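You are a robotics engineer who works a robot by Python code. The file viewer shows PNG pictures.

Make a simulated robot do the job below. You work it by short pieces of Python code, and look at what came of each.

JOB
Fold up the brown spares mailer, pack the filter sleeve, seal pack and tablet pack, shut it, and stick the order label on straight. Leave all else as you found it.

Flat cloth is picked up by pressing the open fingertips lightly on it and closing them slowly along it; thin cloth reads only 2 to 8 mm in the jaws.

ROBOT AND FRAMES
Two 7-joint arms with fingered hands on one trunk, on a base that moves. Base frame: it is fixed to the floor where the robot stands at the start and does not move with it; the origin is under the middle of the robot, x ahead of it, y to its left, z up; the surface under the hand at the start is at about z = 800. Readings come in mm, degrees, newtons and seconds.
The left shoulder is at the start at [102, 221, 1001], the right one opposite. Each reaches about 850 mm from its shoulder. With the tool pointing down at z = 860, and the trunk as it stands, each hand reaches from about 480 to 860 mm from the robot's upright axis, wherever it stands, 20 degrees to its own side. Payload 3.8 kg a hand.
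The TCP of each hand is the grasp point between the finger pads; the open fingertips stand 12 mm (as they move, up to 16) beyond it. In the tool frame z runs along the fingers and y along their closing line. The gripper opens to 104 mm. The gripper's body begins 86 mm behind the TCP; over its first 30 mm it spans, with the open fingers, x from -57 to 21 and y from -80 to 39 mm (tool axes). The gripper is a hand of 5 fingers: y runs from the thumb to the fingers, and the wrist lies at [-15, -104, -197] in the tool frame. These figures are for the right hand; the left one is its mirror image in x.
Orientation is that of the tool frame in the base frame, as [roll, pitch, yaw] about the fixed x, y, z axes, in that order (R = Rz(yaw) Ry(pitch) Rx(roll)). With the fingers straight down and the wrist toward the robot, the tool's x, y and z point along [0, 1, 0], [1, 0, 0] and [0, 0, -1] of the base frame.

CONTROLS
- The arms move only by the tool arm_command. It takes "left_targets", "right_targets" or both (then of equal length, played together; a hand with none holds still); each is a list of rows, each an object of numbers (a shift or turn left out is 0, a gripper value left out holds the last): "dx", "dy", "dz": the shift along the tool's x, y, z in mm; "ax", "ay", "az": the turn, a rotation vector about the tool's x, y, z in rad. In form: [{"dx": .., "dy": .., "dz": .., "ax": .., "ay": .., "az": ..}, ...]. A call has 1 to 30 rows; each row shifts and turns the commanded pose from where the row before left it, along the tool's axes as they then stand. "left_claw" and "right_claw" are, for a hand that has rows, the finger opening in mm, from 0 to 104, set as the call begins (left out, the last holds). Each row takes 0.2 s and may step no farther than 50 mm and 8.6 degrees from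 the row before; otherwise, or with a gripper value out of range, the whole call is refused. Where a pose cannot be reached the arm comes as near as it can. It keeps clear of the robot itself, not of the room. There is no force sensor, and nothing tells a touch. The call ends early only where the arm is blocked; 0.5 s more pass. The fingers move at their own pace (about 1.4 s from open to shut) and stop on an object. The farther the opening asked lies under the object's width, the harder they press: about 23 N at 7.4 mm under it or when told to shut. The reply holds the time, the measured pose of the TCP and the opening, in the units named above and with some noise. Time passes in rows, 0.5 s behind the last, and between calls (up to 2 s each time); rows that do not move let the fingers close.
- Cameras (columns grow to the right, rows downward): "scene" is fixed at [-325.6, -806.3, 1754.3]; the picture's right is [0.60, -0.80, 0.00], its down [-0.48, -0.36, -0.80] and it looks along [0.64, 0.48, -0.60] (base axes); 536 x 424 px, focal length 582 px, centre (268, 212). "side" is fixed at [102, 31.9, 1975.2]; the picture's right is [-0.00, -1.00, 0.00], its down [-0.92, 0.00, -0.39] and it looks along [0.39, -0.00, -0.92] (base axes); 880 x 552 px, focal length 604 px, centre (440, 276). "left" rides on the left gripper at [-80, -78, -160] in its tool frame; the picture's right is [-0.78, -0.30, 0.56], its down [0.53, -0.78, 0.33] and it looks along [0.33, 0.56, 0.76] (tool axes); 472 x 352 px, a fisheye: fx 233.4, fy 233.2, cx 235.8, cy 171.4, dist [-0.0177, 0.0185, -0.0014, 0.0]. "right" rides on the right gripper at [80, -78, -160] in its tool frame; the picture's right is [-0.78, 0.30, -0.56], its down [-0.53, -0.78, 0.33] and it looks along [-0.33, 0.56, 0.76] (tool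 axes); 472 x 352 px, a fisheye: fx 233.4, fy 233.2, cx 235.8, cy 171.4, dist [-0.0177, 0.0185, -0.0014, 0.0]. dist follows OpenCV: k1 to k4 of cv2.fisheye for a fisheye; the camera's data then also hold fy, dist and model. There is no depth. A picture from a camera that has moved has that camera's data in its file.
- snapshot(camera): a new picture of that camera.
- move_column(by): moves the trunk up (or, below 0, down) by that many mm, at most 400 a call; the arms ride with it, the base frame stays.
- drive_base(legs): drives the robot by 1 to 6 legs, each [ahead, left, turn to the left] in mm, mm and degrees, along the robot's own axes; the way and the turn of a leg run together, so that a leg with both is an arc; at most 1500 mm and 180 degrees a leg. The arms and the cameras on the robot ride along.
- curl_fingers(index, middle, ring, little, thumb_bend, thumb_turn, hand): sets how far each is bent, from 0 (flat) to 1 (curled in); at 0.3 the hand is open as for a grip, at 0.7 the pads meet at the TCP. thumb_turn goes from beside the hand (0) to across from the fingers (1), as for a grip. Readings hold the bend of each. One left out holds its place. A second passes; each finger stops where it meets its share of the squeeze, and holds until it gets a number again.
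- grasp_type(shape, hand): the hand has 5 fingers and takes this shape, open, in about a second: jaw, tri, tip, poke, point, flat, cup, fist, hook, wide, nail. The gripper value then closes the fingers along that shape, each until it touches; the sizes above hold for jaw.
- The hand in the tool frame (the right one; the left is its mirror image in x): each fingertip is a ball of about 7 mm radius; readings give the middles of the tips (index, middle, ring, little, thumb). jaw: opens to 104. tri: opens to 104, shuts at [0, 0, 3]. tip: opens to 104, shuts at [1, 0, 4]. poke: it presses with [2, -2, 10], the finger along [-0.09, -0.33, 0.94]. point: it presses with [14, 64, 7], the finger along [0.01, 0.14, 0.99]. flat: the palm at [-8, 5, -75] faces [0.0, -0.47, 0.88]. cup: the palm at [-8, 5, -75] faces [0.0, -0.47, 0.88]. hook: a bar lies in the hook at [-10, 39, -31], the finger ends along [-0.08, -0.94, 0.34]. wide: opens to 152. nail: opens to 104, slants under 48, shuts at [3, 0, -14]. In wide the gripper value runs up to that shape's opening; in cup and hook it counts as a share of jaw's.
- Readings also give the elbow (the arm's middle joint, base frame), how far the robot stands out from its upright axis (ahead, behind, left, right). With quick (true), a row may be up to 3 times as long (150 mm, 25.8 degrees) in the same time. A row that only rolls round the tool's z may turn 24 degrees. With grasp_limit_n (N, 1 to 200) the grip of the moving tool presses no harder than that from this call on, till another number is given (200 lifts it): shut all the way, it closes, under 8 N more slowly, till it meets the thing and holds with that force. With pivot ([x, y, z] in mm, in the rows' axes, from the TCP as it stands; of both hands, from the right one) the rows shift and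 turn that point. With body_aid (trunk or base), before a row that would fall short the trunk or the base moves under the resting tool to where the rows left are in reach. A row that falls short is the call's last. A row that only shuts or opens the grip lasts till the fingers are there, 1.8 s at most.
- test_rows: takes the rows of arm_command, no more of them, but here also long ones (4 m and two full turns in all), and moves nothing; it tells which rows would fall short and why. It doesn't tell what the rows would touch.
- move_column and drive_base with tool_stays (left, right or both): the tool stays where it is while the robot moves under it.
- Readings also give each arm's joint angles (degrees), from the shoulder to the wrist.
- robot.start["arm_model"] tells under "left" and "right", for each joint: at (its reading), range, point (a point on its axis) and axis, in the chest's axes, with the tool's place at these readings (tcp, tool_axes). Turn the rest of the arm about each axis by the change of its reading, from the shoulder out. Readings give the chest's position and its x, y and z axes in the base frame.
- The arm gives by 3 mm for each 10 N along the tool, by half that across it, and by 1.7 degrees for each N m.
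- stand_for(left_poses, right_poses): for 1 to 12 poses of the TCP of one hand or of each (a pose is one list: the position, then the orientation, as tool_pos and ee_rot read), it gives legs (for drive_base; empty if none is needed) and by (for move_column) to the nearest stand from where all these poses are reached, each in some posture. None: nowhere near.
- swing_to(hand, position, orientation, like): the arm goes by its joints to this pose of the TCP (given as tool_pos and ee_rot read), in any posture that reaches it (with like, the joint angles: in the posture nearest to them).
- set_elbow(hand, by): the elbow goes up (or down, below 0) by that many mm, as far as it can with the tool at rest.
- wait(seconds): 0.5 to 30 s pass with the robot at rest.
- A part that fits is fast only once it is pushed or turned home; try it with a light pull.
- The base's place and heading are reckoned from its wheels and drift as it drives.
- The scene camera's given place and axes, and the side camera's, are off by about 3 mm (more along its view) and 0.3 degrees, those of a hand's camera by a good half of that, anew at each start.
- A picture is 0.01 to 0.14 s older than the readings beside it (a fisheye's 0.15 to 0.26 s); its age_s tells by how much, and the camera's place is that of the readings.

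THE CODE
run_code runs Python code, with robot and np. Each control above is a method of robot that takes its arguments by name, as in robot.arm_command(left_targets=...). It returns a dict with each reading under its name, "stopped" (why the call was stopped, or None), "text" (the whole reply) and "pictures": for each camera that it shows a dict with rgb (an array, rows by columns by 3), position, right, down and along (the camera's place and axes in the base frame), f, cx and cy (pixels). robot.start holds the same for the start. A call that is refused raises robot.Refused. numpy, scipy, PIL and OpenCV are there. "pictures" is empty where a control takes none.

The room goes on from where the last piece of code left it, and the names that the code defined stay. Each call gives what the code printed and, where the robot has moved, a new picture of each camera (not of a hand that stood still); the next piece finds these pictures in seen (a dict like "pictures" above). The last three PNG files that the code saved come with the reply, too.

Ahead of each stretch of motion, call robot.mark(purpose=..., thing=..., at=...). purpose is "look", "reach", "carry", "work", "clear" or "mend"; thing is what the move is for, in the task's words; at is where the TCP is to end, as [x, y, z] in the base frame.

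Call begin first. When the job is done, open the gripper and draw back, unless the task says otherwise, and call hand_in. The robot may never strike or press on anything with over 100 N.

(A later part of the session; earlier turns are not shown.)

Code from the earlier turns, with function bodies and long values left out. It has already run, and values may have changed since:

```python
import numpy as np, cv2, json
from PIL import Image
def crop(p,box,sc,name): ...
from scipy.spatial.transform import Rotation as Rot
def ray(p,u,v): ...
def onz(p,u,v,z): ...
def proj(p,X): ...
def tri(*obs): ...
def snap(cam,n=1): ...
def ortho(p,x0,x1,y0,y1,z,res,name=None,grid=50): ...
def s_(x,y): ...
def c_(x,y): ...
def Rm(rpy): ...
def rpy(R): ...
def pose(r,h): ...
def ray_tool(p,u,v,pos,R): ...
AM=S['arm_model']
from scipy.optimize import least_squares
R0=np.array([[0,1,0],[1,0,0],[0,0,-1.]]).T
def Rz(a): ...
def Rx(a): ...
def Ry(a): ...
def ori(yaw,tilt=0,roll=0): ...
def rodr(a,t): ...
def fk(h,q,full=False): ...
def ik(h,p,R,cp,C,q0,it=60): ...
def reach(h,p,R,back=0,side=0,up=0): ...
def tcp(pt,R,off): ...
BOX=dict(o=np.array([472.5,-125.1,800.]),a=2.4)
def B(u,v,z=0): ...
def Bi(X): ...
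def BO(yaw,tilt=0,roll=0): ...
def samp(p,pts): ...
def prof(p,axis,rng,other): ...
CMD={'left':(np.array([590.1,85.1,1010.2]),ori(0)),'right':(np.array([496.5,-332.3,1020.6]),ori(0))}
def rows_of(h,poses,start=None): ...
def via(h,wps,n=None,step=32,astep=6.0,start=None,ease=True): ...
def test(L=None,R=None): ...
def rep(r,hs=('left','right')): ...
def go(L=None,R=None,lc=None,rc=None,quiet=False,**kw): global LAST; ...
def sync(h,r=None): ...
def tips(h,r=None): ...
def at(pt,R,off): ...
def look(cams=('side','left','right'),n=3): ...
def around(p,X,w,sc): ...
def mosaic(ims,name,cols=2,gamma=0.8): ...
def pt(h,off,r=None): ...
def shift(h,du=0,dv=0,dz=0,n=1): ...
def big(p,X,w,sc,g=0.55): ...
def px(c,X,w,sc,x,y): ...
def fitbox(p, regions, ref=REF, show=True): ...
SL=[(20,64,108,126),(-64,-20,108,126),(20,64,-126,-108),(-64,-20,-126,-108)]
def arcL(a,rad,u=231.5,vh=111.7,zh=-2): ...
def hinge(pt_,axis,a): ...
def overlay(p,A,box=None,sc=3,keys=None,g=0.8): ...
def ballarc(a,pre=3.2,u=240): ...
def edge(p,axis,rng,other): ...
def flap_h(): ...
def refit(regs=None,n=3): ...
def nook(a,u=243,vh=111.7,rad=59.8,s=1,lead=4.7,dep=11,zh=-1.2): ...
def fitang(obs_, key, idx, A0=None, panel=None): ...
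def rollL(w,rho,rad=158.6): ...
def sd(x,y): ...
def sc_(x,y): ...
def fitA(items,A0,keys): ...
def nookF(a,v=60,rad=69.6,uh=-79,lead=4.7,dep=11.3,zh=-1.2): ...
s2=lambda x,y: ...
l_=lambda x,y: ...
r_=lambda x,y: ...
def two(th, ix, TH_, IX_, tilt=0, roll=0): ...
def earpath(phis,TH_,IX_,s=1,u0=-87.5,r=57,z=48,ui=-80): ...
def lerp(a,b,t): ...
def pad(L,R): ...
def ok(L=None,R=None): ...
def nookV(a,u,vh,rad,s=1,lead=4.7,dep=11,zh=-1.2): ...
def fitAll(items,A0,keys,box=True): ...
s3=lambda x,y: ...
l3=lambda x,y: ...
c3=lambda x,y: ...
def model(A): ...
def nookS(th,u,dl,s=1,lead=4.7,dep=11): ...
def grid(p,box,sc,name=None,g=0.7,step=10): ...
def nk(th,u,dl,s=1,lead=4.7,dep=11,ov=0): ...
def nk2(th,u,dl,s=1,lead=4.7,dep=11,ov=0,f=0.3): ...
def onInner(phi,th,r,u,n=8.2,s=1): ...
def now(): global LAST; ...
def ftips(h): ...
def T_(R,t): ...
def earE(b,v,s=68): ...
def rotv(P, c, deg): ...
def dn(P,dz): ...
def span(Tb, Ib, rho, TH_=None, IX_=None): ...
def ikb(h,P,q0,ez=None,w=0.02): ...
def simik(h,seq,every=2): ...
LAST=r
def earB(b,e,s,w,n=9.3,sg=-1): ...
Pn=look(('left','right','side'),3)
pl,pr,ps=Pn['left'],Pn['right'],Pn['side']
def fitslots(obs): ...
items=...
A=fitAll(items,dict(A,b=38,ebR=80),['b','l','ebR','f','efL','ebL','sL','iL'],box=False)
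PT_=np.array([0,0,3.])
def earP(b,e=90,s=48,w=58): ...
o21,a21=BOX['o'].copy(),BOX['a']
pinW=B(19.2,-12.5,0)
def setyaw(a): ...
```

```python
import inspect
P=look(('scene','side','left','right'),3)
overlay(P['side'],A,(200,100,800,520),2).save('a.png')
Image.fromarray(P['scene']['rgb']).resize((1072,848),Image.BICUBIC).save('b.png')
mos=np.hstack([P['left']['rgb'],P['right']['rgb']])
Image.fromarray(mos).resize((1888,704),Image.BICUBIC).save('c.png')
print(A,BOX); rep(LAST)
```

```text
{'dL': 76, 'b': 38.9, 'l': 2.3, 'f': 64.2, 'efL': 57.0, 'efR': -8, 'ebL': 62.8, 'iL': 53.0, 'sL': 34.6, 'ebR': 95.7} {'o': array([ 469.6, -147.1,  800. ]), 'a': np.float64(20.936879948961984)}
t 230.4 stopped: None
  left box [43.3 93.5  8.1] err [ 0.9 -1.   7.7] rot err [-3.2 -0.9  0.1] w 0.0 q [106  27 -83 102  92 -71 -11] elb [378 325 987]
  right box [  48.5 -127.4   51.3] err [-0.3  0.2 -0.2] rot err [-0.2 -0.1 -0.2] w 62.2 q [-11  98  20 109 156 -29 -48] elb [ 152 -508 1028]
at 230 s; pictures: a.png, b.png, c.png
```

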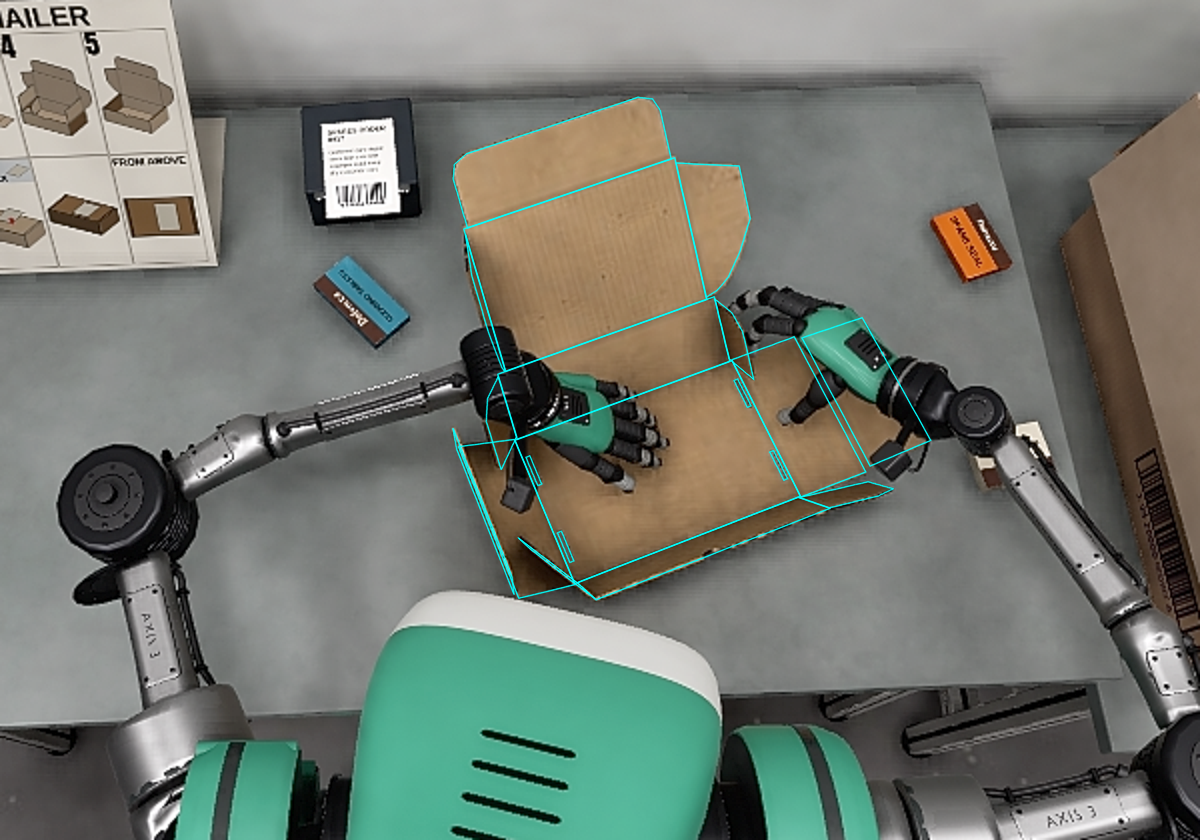

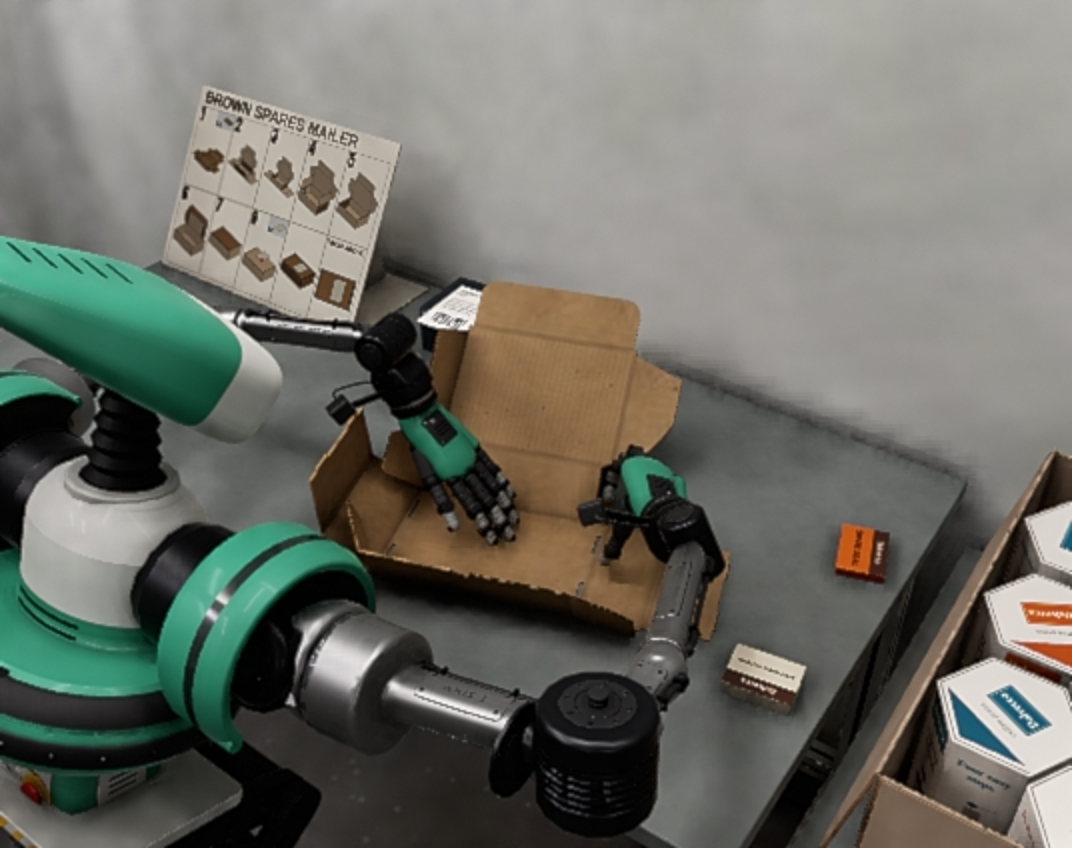

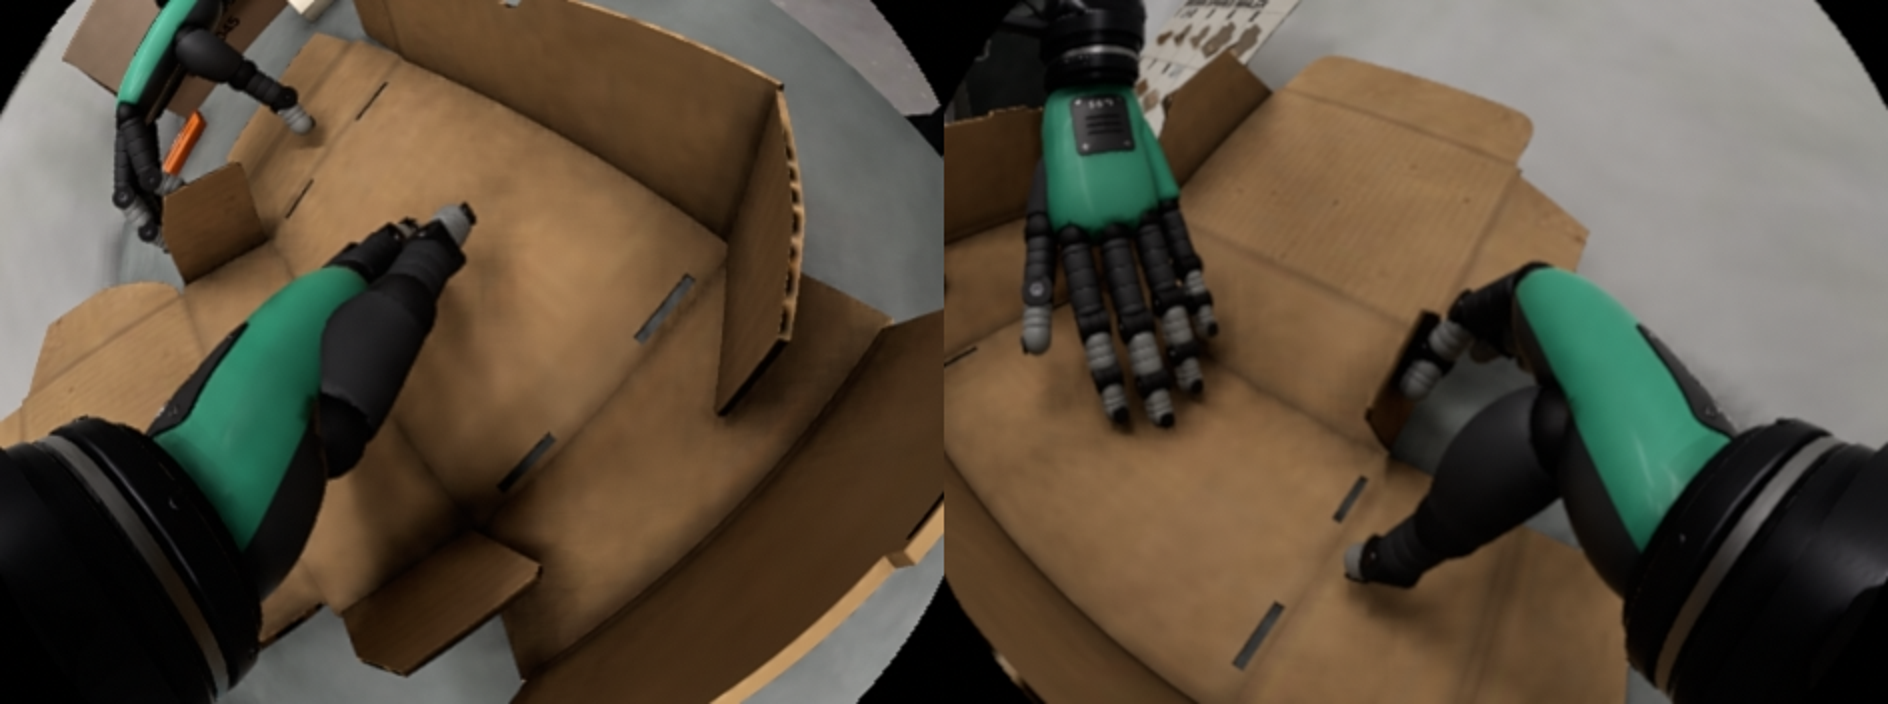

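```python
Pc=snap('side',8)
crop(Pc,(60,70,330,260),5,'a.png')
Ps=snap('scene',8)
crop(Ps,(70,35,215,170),8,'b.png')
print(R0, LAST.keys())
print(LAST['text'])
```

```text
[[ 0.  1.  0.]
 [ 1.  0.  0.]
 [ 0.  0. -1.]] dict_keys(['stopped', 'text', 't', 'left_tool_pos', 'left_ee_rot', 'left_width', 'left_shape', 'left_bend', 'left_fingertips', 'left_joint angles', 'left_elbow', 'right_tool_pos', 'right_ee_rot', 'right_width', 'right_shape', 'right_bend', 'right_fingertips', 'right_joint angles', 'right_elbow', "right joints allow a turn about the tool's z of", 'trunk travel left (down, up)', 'robot x, y, heading', 'stands out', 'chest position', 'chest axes', 'pictures'])
t: 230.4
left_tool_pos: [476.6, -44.3, 808.1]
left_ee_rot: [-168.3, -0.7, 3.8]
left_width: 0.0
left_shape: flat
left_bend: [0.0, 0.0, 0.0, 0.0, 0.32, 0.0]
left_fingertips: [[-11.9, 96.1, -23.8], [8.9, 108.0, -21.1], [33.0, 97.7, -23.7], [54.6, 75.7, -35.7], [-40.9, 57.5, -47.6]]
left_joint angles: [105.6, 26.7, -82.8, 102.5, 92.4, -71.4, -11.2]
left_elbow: [378.0, 325.1, 986.9]
right_tool_pos: [560.4, -248.8, 851.3]
right_ee_rot: [152.2, -21.2, 130.6]
right_width: 62.2
right_shape: fingers
right_bend: [0.68, 0.3, 0.3, 0.31, 0.38, 0.99]
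right_fingertips: [[3.8, 17.9, -4.1], [-12.2, 58.8, 4.3], [-27.3, 59.4, 1.1], [-42.8, 56.2, -19.3], [-3.3, -59.6, -0.1]]
right_joint angles: [-11.4, 97.8, 20.3, 109.2, 156.1, -29.0, -48.4]
right_elbow: [151.6, -508.4, 1027.6]
right joints allow a turn about the tool's z of: [0.0, -40.0]
trunk travel left (down, up): [-100.0, 356.0]
robot x, y, heading: [-2.4, 1.8, -0.0]
stands out: [638.0, 316.0, 389.0, 575.0]
chest position: [63.4, 1.1, 1013.5]
chest axes: [[0.9459, -0.0003, -0.3245], [0.0, 1.0, -0.0008], [0.3245, 0.0008, 0.9459]]
at 230 s; pictures: a.png, b.png
```

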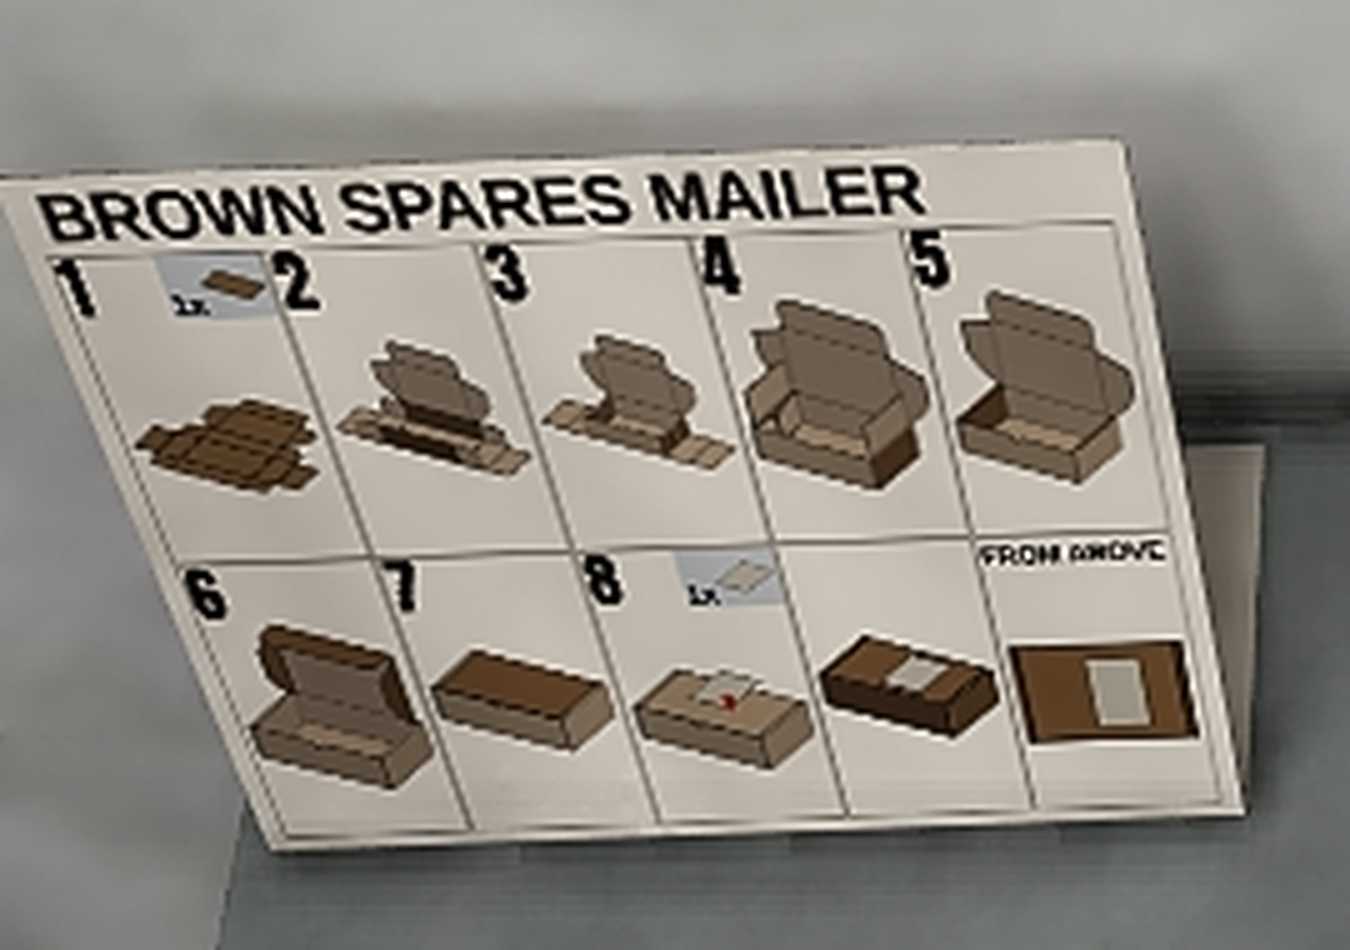

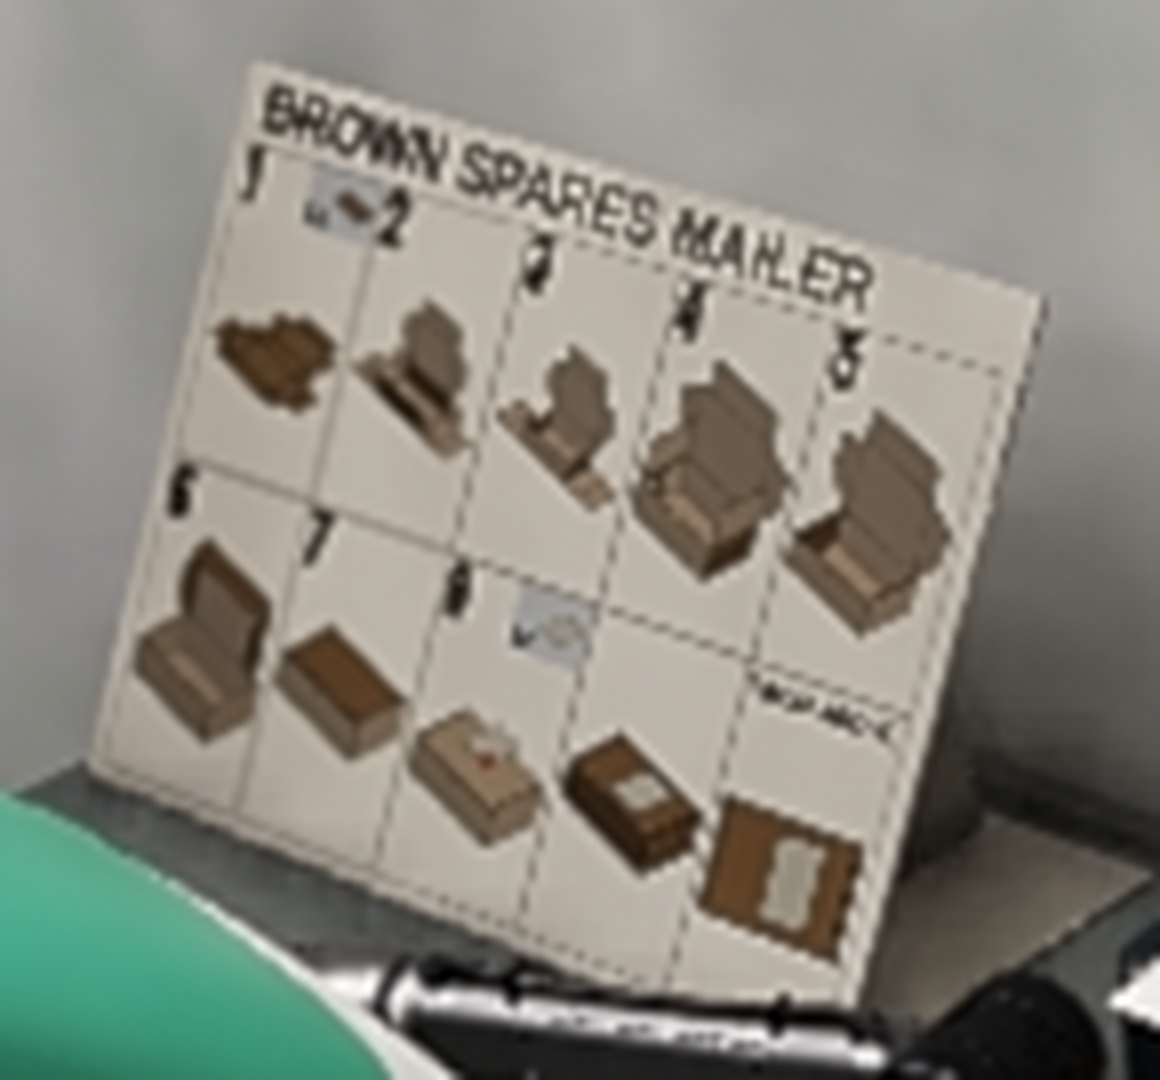

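```python
def onOuter(phi,r,u,n=8.2,s=1):
    f=np.radians(phi);return B(u,s*(123+r*np.cos(f)+n*np.sin(f)),-1.2+r*np.sin(f)-n*np.cos(f))
def rollpose(Tw,Iw,lean,D=None,s=1):
    # left hand (s=1): thumb ball at Tw, finger row centre toward Iw (world); lean deg toward the robot
    y=(Iw-Tw)/np.linalg.norm(Iw-Tw);uu=Rz(BOX['a'])@np.array([1.,0,0])*s
    x=uu-y*(uu@y);x/=np.linalg.norm(x);z=np.cross(x,y);R=np.c_[x,y,z]@Ry(lean*s)
    D=D or np.linalg.norm(Iw-Tw)
    return at(Tw,R,(0,-D/2,3))
BOX0=dict(o=BOX['o'].copy(),a=BOX['a'])
def lseq(u=-40,lean=12):
    S=[]
    for phi,th,rt in ((50,70,60),(60,80,60),(75,85,60),(88,97,58),(90,125,52),(90,150,38)):
        T=onOuter(phi,rt,u);I=onInner(phi,th,55,u);S.append(rollpose(T,I,lean))
        if u==-40.5: print(phi,th,Bi(T),Bi(I),np.linalg.norm(T-I).round(1),np.degrees(np.arctan2(I[2]-T[2],Bi(T)[1]-Bi(I)[1])).round(0))
    S.append(at(B(u,120.5,24),BO(-90,-20,lean),(0,0,3)))
    return S
lseq(-40.5)
print(Bi(lseq()[3][0]-lseq()[3][1]@np.array([0,0,100.])))
for o,a in (((469.6,-147.1),20.9),((540,-130),20.9),((540,-110),10),((540,-110),0)):
    BOX['o']=np.array([*o,800.]);BOX['a']=a;print('---',o,a)
    simik('left',lseq(),1)
    simik('right',[at(earP(b),BO(85,0,r),PT_) for b,r in ((39,0),(62,-15),(90,-30))],1)
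BOX.update(o=BOX0['o'].copy(),a=BOX0['a'])
print(AM['left']['range'],AM['right']['range'])
```

```text
50 70 [-40.5 167.8  39.5] [-40.5 150.5 113.8] 76.3 77.0
60 80 [-40.5 160.1  46.7] [-40.5 121.7 111. ] 74.9 59.0
75 85 [-40.5 146.4  54.6] [-40.5  89.9 102.5] 74.1 40.0
88 97 [-40.5 133.2  56.5] [-40.5  65.   80.4] 72.3 19.0
90 125 [-40.5 131.2  50.8] [-40.5  67.   50.7] 64.2 -0.0
90 150 [-40.5 131.2  36.8] [-40.5  81.6  30.6] 50.0 -7.0
[-61.4 132.5 163.5]
--- (469.6, -147.1) 20.9
0 [ 65.  70. -92. 144.  74.  41. -34.] 0.0 [191. 487. 911.]
1 [ 65.  68. -79. 144.  96.  19. -45.] 26.8 [203. 483. 912.]
2 [ 144.   48. -132.  144.  154.   24.  -61.] 30.1 [ 284.  426. 1107.]
3 [ 170.   23. -140.  141.  164.   20.  -41.] 20.0 [ 255.  317. 1232.]
4 [ 170.   14. -127.  131.   90.  -20.   45.] 0.1 [ 256.  273. 1245.]
5 [ 165.   13. -125.  128.   99.  -27.   34.] 0.0 [ 276.  264. 1233.]
6 [ 160.   10. -121.  121.  112.  -42.   22.] 0.0 [ 298.  246. 1217.]
0 [  16.    2.  -53.   11.  119.  -23. -171.] 94.5 [ 104. -208.  708.]
1 [   8.    2.  -27.   20.   90.  -23. -172.] 107.9 [  70. -217.  709.]
2 [   3.    4.  -32.   26.   90.  -18. -172.] 152.1 [  45. -223.  713.]
--- (540, -130) 20.9
0 [ 70.  68. -88. 133.  71.  39. -19.] 0.0 [208. 482. 916.]
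1 [ 85.  70. -90. 140. 107.  19. -46.] 0.0 [220. 486. 948.]
2 [ 141.   54. -130.  139.  157.   21.  -68.] 0.0 [ 274.  444. 1086.]
3 [ 169.   22. -143.  131.  164.   12.  -42.] 0.0 [ 259.  314. 1231.]
4 [ 170.   11. -138.  121.  122.  -12.    7.] 0.1 [ 261.  259. 1244.]
5 [ 167.    9. -136.  117.  124.  -20.    5.] 0.0 [ 273.  248. 1237.]
6 [ 163.    5. -133.  111.  129.  -35.   -0.] 0.0 [ 288.  227. 1227.]
0 [  16.    2.  -53.   11.  119.  -23. -171.] 94.5 [ 104. -208.  708.]
1 [   8.    2.  -27.   20.   90.  -23. -172.] 107.9 [  70. -217.  709.]
2 [   3.    4.  -32.   26.   90.  -18. -172.] 152.1 [  45. -223.  713.]
--- (540, -110) 10
0 [ 86.  70. -99. 121.  50.  47.  14.] 0.0 [218. 486. 947.]
1 [  99.   72. -101.  127.   43.   24.   26.] 0.0 [217. 491. 976.]
2 [ 136.   62. -126.  130.   39.    8.   42.] 0.0 [ 251.  468. 1057.]
3 [ 131.   52. -109.  125.   96.  -24.   -9.] 0.1 [ 292.  434. 1068.]
4 [ 137.   38. -110.  118.   99.  -40.   -5.] 0.0 [ 323.  381. 1108.]
5 [ 138.   34. -112.  116.  100.  -45.   -5.] 0.0 [ 332.  363. 1115.]
6 [ 139.   26. -113.  111.  103.  -56.   -6.] 0.0 [ 343.  328. 1129.]
0 [  14.    1.  -30.   11.  107.  -24. -172.] 94.3 [  99. -209.  708.]
1 [   6.    0.  -16.   20.   90.  -23. -172.] 109.7 [  63. -214.  710.]
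2 [   1.    2.  -21.   26.   90.  -19. -172.] 155.2 [  38. -217.  714.]
--- (540, -110) 0
0 [ 25.  13.  -1. 107. 122. -67. -78.] 0.0 [160. 290. 721.]
1 [ 32.  22.  -7. 114. 109. -64. -64.] 0.0 [189. 329. 742.]
2 [ 44.  27. -16. 117.  92. -67. -47.] 0.0 [238. 348. 774.]
3 [ 60.  26. -29. 116.  78. -79. -34.] 0.0 [296. 338. 814.]
4 [ 72.  22. -40. 112.  70. -92. -28.] 0.0 [335. 316. 851.]
5 [ 74.  22. -44. 111.  67. -95. -27.] 0.0 [341. 312. 858.]
6 [  79.   19.  -50.  107.   64. -103.  -26.] 0.0 [356. 298. 877.]
0 [  12.   -1.   -7.   11.   94.  -26. -172.] 94.5 [  94. -210.  708.]
1 [   5.   -1.   -7.   21.   90.  -23. -172.] 111.6 [  57. -210.  711.]
2 [  -0.   -1.  -12.   27.   90.  -19. -172.] 158.0 [  33. -211.  716.]
[[-66.0, 170.0], [-23.0, 147.0], [-147.0, 147.0], [2.0, 144.0], [-164.0, 164.0], [-115.0, 115.0], [-172.0, 172.0]] [[-66.0, 170.0], [-23.0, 147.0], [-147.0, 147.0], [2.0, 144.0], [-164.0, 164.0], [-115.0, 115.0], [-172.0, 172.0]]
at 230 s; pictures: none, as the robot has not moved
```

```python
def chain(base,tip,Ls,bulge,k=0.8):
    base=np.array(base,float);tip=np.array(tip,float);d=tip-base;D=np.linalg.norm(d);e=d/D
    n=np.array(bulge,float);n=n-e*(n@e);n/=np.linalg.norm(n)
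    def pts(q):
        a=np.cumsum([0,-q,-k*q]);return np.vstack([[0,0],np.cumsum(np.c_[np.cos(a),np.sin(a)]*np.array(Ls)[:,None],0)])
    qs=np.linspace(0,2,200);q=qs[np.argmin([abs(np.linalg.norm(pts(x)[-1])-D) for x in qs])]
    Q=pts(q);a=-np.arctan2(Q[-1,1],Q[-1,0]);Q=Q@np.array([[np.cos(a),np.sin(a)],[-np.sin(a),np.cos(a)]])*D/np.linalg.norm(Q[-1])
    return base+Q[:,:1]*e+Q[:,1:]*n
def jawtips(w,shape='jaw'):
    t=w/104;O=np.array([[6,59,3],[-11,59,4],[-28,60,0],[-43,57,-19],[0,-60,2.]]);S=np.array([[6,7,4],[-11,7,4],[-27,8,0],[-42,10,-12],[0,-8,3.]])
    X=S+(O-S)*t
    if shape=='tri': X[2:4]=O[2:4]
    return X
MCP=np.array([[8,18,-70],[-11,22,-68],[-29,19,-71],[-45,12,-78.]])
_hc={}
def handpts(tp):
    key=tuple(np.round(tp,0).ravel())
    if key in _hc: return _hc[key]
    out=[]
    def cap(a,b,r0,r1,name):
        n=max(2,int(np.linalg.norm(np.array(b)-a)/4))
        for t in np.linspace(0,1,n): out.append((*(np.array(a)+(np.array(b)-a)*t),r0+(r1-r0)*t,name))
    for i in range(4):
        Q=chain(MCP[i],tp[i],(44,27,24) if i<3 else (37,23,22),(0,1,-0.2))
        for j,(r0,r1) in enumerate(((10,9.5),(9.5,8.5),(8.5,7))): cap(Q[j],Q[j+1],r0,r1,i*3+j)
        cap(MCP[i],(MCP[i][0]*0.6-6,-30,-108),13,18,15)
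    Q=chain((2,-36,-98),tp[4],(46,34,28),(0,-1,0))
    for j,(r0,r1) in enumerate(((19,14),(11,9.5),(9,7))): cap(Q[j],Q[j+1],r0,r1,12+j)
    cap((-15,-45,-125),(-15,-104,-197),32,42,16);cap((20,-70,-150),(80,-78,-165),8,8,17);out.append((80,-78,-165,24,17))
    _hc[key]=np.array(out);return _hc[key]
PN=['ix1','ix2','ixT','mi1','mi2','miT','ri1','ri2','riT','li1','li2','liT','th1','th2','thT','palm','wrist','cam']
def handW(h,P,tp):
    H=handpts(np.array(tp,float));X=H[:,:3]*([-1,1,1] if h=='left' else 1);return P[0]+X@P[1].T,H[:,3],H[:,4].astype(int)
def rtips(h): return np.array(LAST[h+'_fingertips'])*([-1,1,1] if h=='left' else 1)
def polydist(X,Pg):
    n=np.cross(Pg[1]-Pg[0],Pg[-1]-Pg[0]);n/=np.linalg.norm(n);d=(X-Pg[0])@n;best=np.full(len(X),1e9);sg=[]
    for i in range(len(Pg)):
        a,b=Pg[i],Pg[(i+1)%len(Pg)];e=b-a;t=np.clip((X-a)@e/(e@e),0,1);best=np.minimum(best,np.linalg.norm(X-a-t[:,None]*e,axis=1));sg.append(np.cross(e,X-a)@n)
    sg=np.array(sg);ins=(sg>=0).all(0)|(sg<=0).all(0);return np.where(ins,abs(d),best)
def clear(h,P,tp,A_,lim=6,skip=()):
    X,r,nm=handW(h,P,tp);Xb=(X-BOX['o'])@Rz(BOX['a']);out=[]
    for k,Pg in model(A_).items():
        if k.startswith('slot') or k in skip: continue
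        d=polydist(Xb+[0,0,1.15],Pg)-r-1.15
        for j in np.unique(nm[d<lim]): out.append((round(float(d[nm==j].min()),1),k,PN[j]))
    d=Xb[:,2]+2.3-r
    if d.min()<lim: out.append((round(float(d.min()),1),'table',PN[nm[d.argmin()]]))
    return sorted(out)
def drawhand(im,p,h,P,tp,box,sc):
    im=np.array(im);X,r,nm=handW(h,P,tp);uv=(proj(p,X)-box[:2])*sc;dist=np.linalg.norm(X-p['position'],axis=1)
    for (u,v),rr,dd in list(zip(uv,r,dist))[::2]:
        if dd>45: cv2.circle(im,(int(u),int(v)),int(rr/dd*p['f']*sc),(255,255,0),1,cv2.LINE_AA)
    return Image.fromarray(im)
bx=(0,0,472,352)
i1=drawhand(overlay(P['left'],A,bx,2.5),P['left'],'right',pose(LAST,'right'),rtips('right'),bx,2.5)
i2=drawhand(overlay(P['right'],A,bx,2.5),P['right'],'left',pose(LAST,'left'),rtips('left'),bx,2.5)
i1.save('a.png');i2.save('b.png')
bx=(420,220,720,380);im=overlay(P['side'],A,bx,4)
for h in ('left','right'): im=drawhand(im,P['side'],h,pose(LAST,h),rtips(h),bx,4)
im.save('c.png')
print(clear('right',pose(LAST,'right'),rtips('right'),A),clear('left',pose(LAST,'left'),rtips('left'),A))
```

```text
[(0.5, 'ebR', 'ix2'), (0.5, 'ebR', 'ixT'), (3.2, 'ebR', 'miT')] [(-0.0, 'base', 'miT'), (2.3, 'table', 'miT'), (4.8, 'base', 'ixT'), (4.9, 'base', 'riT')]
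at 230 s; pictures: a.png, b.png, c.png
```

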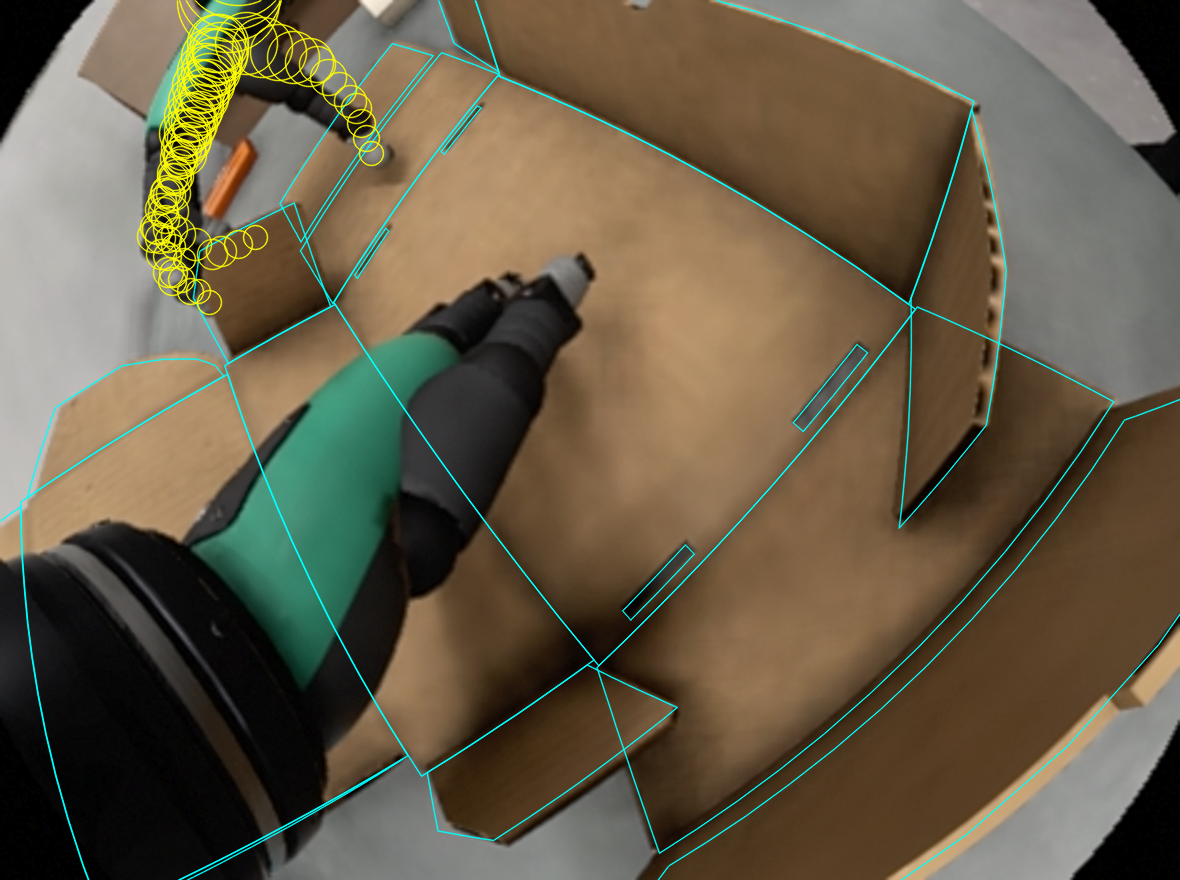

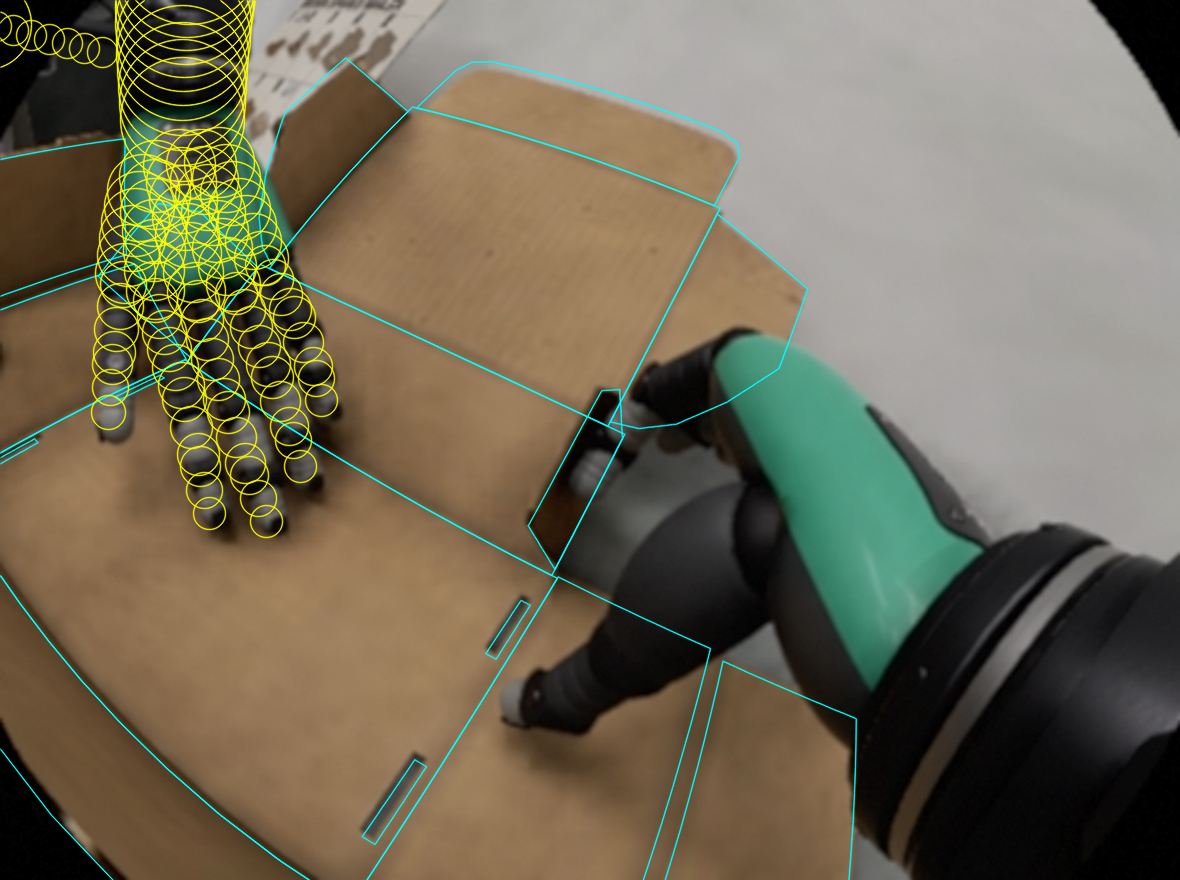

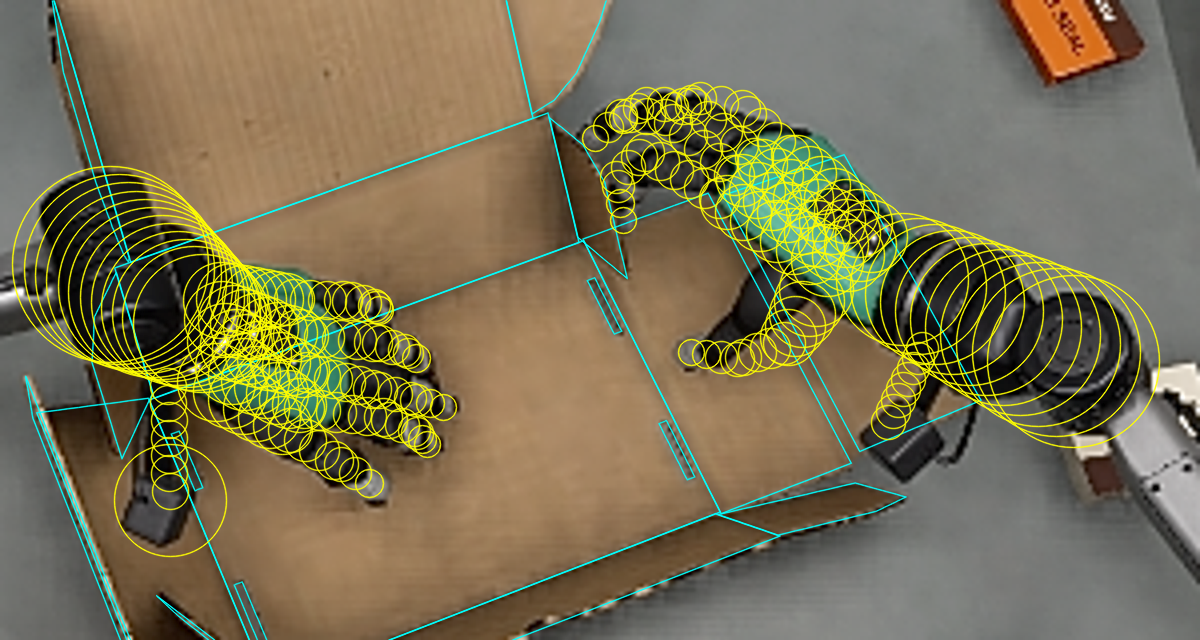

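```python
src=inspect.getsource(handpts).replace("chain((2,-36,-98),tp[4],(46,34,28),(0,-1,0))","chain((0,-28,-92),tp[4],(42,32,26),(0,-1,0))").replace("cap((20,-70,-150),(80,-78,-165),8,8,17);out.append((80,-78,-165,24,17))","cap((20,-70,-150),(85,-85,-172),8,8,17);out.append((88,-87,-174,24,17))")
exec(src);_hc.clear()
def ypr(R):
    s=least_squares(lambda x:Rot.from_matrix(BO(*x).T@R).as_rotvec(),[np.degrees(np.arctan2(R[1,1],R[0,1]))-BOX['a'],0,0]);return s.x.round(1)
print(ypr(CMD['right'][1]),ypr(CMD['left'][1]), tips('right'))
A1=dict(A,ebR=44)
Rp=BO(88,5,12)
print(Bi(tcp(B(0,0,0),Rp,(0,0,100))))
p0,R_0=CMD['right']
W=[(p0+Rz(BOX['a'])@np.array([6,-45,0.]),R_0),at(B(72,-195,82),BO(60,20,0),(0,0,3)),at(B(88,-168,112),Rp,(0,0,3))]
Rr=via('right',W)
for i,Pq in enumerate(Rr): print(i,Bi(Pq[0]),clear('right',Pq,rtips('right'),A1,8))
print(ok(R=Rr))
simik('right',Rr+[at(B(*earP(39)),Rp,PT_)],2)
```

```text
[ 8.9 25.8 24. ] [-107.3  -15.     0. ] [[  61.9 -123.5   63.8]
 [ 106.1 -128.    68.9]
 [ 110.3 -142.6   66.3]
 [ 105.5 -166.    76.2]
 [  -3.5 -138.6   24.3]]
[20.5 -9.2 97.4]
0 [  51.2 -149.6   51.5] [(-3.0, 'ebR', 'miT'), (0.3, 'ebR', 'riT')]
1 [  53.7 -168.8   51.5] [(1.9, 'ebR', 'miT'), (2.8, 'ebR', 'ix2'), (2.8, 'ebR', 'ixT')]
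2 [  56.2 -175.1   51.7] [(-2.0, 'ebR', 'ixT'), (-0.6, 'ebR', 'ix2'), (6.4, 'ebR', 'miT')]
3 [  58.8 -179.3   52.8] [(-3.5, 'ebR', 'ixT'), (-0.3, 'ebR', 'ix2'), (7.3, 'ebR', 'miT')]
4 [  61.3 -183.4   55.1] [(-2.6, 'ebR', 'ixT'), (1.8, 'ebR', 'ix2'), (7.8, 'ebR', 'miT')]
5 [  63.6 -187.1   58.8] [(-0.0, 'ebR', 'ixT'), (5.3, 'ebR', 'ix2')]
6 [  65.7 -190.3   63.8] [(3.3, 'ebR', 'ixT')]
7 [  67.6 -192.7   69.9] [(7.5, 'ebR', 'ixT')]
8 [  69.2 -194.5   76.3] []
9 [  70.8 -195.6   82.4] []
10 [  72.5 -195.8   87.6] []
11 [  74.8 -193.9   92.6] []
12 [  77.5 -190.3   97.2] []
13 [  80.1 -186.   101.5] []
14 [  82.6 -181.5  105.4] []
15 [  84.8 -177.   108.8] []
16 [  86.8 -172.6  111.9] []
17 [  88.6 -168.3  114.9] []
right hand would fall short: row 16, 17, 18 (row 16: joint 2 at its end (1 is at the shoulder); short by 3.0 mm and 2.0 degrees; no clear posture reaches the last pose from here; it does with the base 100.0 mm ahead and 0.0 to the left; it does with the tool turned by [10.0, -28.0, -3.0] degrees about the base axes; with body_aid the robot looks for a place from which the rows are in reach)
right 
False
0 [-16.  99.  24. 104. 162. -32. -54.] 0.0 [ 157. -506. 1034.]
2 [-28. 101.  36.  97. 164. -38. -58.] 0.0 [ 170. -504. 1032.]
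4 [-41. 104.  50.  89. 164. -48. -65.] 0.0 [ 192. -497. 1032.]
6 [-46. 110.  56.  80. 164. -59. -73.] 0.0 [ 219. -486. 1037.]
8 [-48. 116.  58.  71. 164. -70. -82.] 0.0 [ 247. -470. 1047.]
10 [-49. 124.  59.  61. 162. -82. -89.] 0.0 [ 279. -446. 1058.]
12 [-51. 136.  59.  47. 161. -95. -92.] 0.0 [ 320. -405. 1065.]
14 [ -54.  146.   59.   33.  160. -107.  -95.] 0.0 [ 351. -361. 1063.]
16 [ -62.  147.   90.   33.  133. -114.  -90.] 9.3 [ 359. -354. 1041.]
18 [ -65.  144.   90.   47.  134. -108.  -84.] 0.0 [ 354. -366. 1026.]
at 230 s; pictures: scene, side
```

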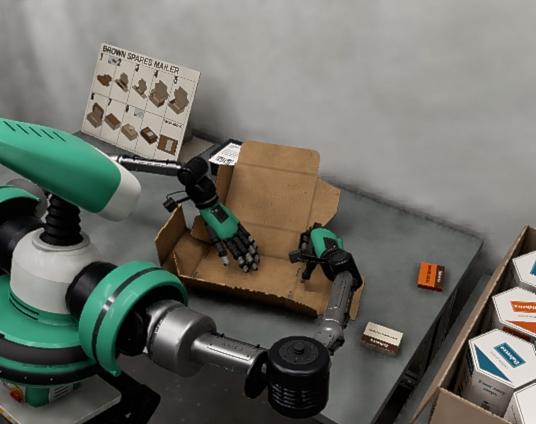

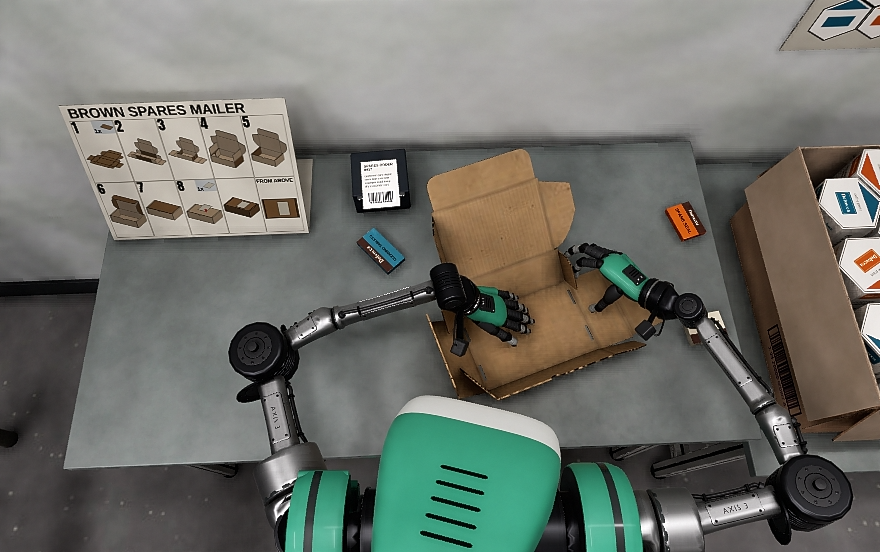

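```python
Rp=BO(74,8,-6)
W=[(p0+Rz(BOX['a'])@np.array([10,-48,6.]),R_0),at(B(70,-197,84),BO(40,20,10),(0,0,3)),at(B(86,-172,108),Rp,(0,0,3))]
Rr=via('right',W,astep=7.5)
for i,Pq in enumerate(Rr): print(i,Bi(Pq[0]).round(0),clear('right',Pq,rtips('right'),A1,5))
Rn=[at(B(90,-164,62),Rp,PT_),at(B(*earP(39)),Rp,PT_)]
print(ok(R=Rr+Rn))
simik('right',Rr+Rn,3)
for o,a in (((535,-115),8),((525,-100),5),((545,-100),10)):
    BOX['o']=np.array([*o,800.]);BOX['a']=a;print('---',o,a)
    Sr=[at(B(*earP(b)),BO(82,5,r),PT_) for b,r in ((50,-12),(62,-20),(75,-27),(90,-33))]
    Sl=lseq()
    print(ok(R=Rr+Rn+Sr))
    print(ok(L=[(CMD['left'][0]+[40,30,120],CMD['left'][1])]+Sl))
    simik('right',Sr,1)
BOX.update(o=BOX0['o'].copy(),a=BOX0['a'])
```

```text
0 [  53. -150.   53.] [(-2.7, 'ebR', 'miT'), (0.6, 'ebR', 'riT')]
1 [  57. -170.   56.] [(3.0, 'ebR', 'ixT'), (4.3, 'ebR', 'ix2')]
2 [  61. -180.   60.] [(0.6, 'ebR', 'ixT')]
3 [  64. -188.   67.] []
4 [  67. -194.   76.] []
5 [  69. -198.   85.] []
6 [  71. -198.   92.] []
7 [  74. -195.   98.] []
8 [  78. -190.  102.] []
9 [  81. -184.  106.] []
10 [  83. -178.  109.] []
11 [  86. -172.  111.] []
True
0 [-16. 100.  24. 104. 162. -32. -54.] 0.0 [ 158. -506. 1036.]
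3 [-35. 106.  45.  88. 164. -48. -61.] 0.0 [ 194. -495. 1043.]
6 [-41. 119.  52.  70. 163. -70. -76.] 0.0 [ 251. -464. 1067.]
9 [-41. 127.  54.  65. 159. -79. -88.] 0.0 [ 279. -438. 1083.]
12 [-45. 129.  54.  67. 157. -76. -95.] 0.0 [ 291. -430. 1076.]
13 [-39. 126.  53.  79. 155. -71. -89.] 0.0 [ 274. -441. 1087.]
--- (535, -115) 8
True
True
0 [-32. 131.  42.  81. 159. -59. -90.] 0.0 [ 274. -428. 1114.]
1 [-26. 123.  39.  94. 153. -50. -91.] 0.0 [ 240. -455. 1108.]
2 [-21. 115.  36. 104. 146. -42. -91.] 0.0 [ 210. -476. 1093.]
3 [-17. 108.  31. 112. 138. -35. -91.] 0.0 [ 184. -492. 1072.]
--- (525, -100) 5
True
True
0 [-28. 128.  40.  89. 156. -54. -85.] 0.0 [ 259. -437. 1118.]
1 [-22. 121.  36. 101. 149. -45. -84.] 0.0 [ 227. -461. 1111.]
2 [-16. 114.  31. 110. 141. -37. -83.] 0.0 [ 198. -480. 1097.]
3 [-10. 108.  24. 118. 131. -31. -81.] 0.0 [ 173. -494. 1077.]
--- (545, -100) 10
True
True
0 [-35. 135.  44.  77. 161. -61. -92.] 0.0 [ 293. -412. 1113.]
1 [-30. 127.  42.  90. 156. -50. -93.] 0.0 [ 260. -441. 1110.]
2 [-26. 120.  39. 100. 150. -42. -94.] 0.0 [ 231. -464. 1099.]
3 [-23. 113.  35. 108. 143. -34. -95.] 0.0 [ 206. -482. 1083.]
at 230 s; pictures: scene, side
```

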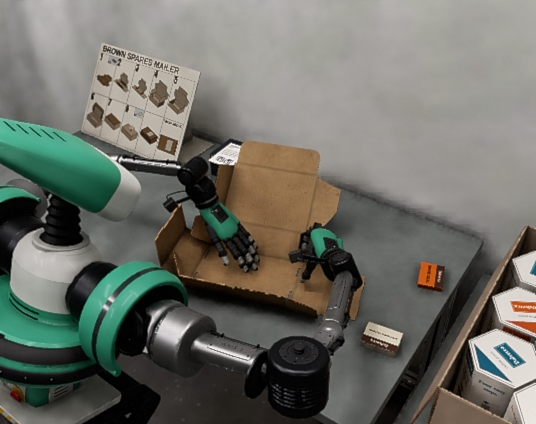

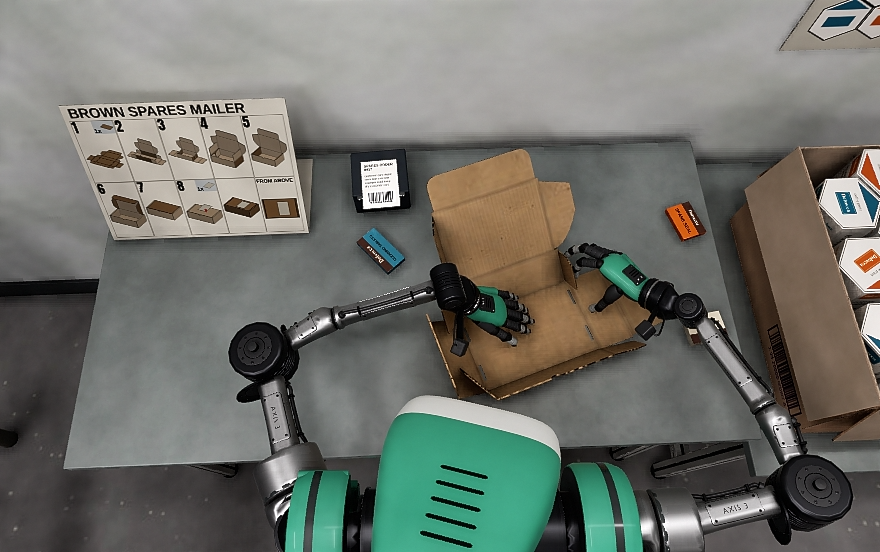

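```python
robot.mark(purpose='reach',thing='brown spares mailer (right back ear)',at=Rr[-1][0].round(1).tolist())
r=go(R=Rr)
LAST=robot.grasp_type(shape='tri',hand='right');print(LAST['right_fingertips'],LAST['right_width'],LAST['right_bend'])
P=look(('side','left','right'),3)
x=fitbox(P['side'],SL);print(SL)
bx=(0,0,472,352)
overlay(P['left'],A1,bx,2.5).save('a.png');overlay(P['right'],A1,bx,2.5).save('b.png');overlay(P['side'],A1,(400,130,720,420),3.5).save('c.png')
```

```text
t 233.6 stopped: None
  right box [  85.1 -172.7  112.2] err [-0.3 -0.5  1.2] rot err [ 0.2 -0.3 -0.2] w 62.2 q [-42 128  59  65 154 -82 -90] elb [ 287 -436 1079]
[[9.2, 57.8, 2.5], [-9.3, 59.5, 4.3], [-24.8, -7.3, -51.8], [-37.0, -9.1, -55.9], [0.6, -59.4, 1.0]] 101.4 [0.31, 0.3, 0.93, 0.92, 0.27, 0.97]
box fit [468.33, -148.91, 20.57] rms 1.02
[(20, 64, 108, 126), (-64, -20, 108, 126), (20, 64, -126, -108), (-64, -20, -126, -108)]
at 235 s; pictures: scene, right, side, a.png, b.png, c.png
```

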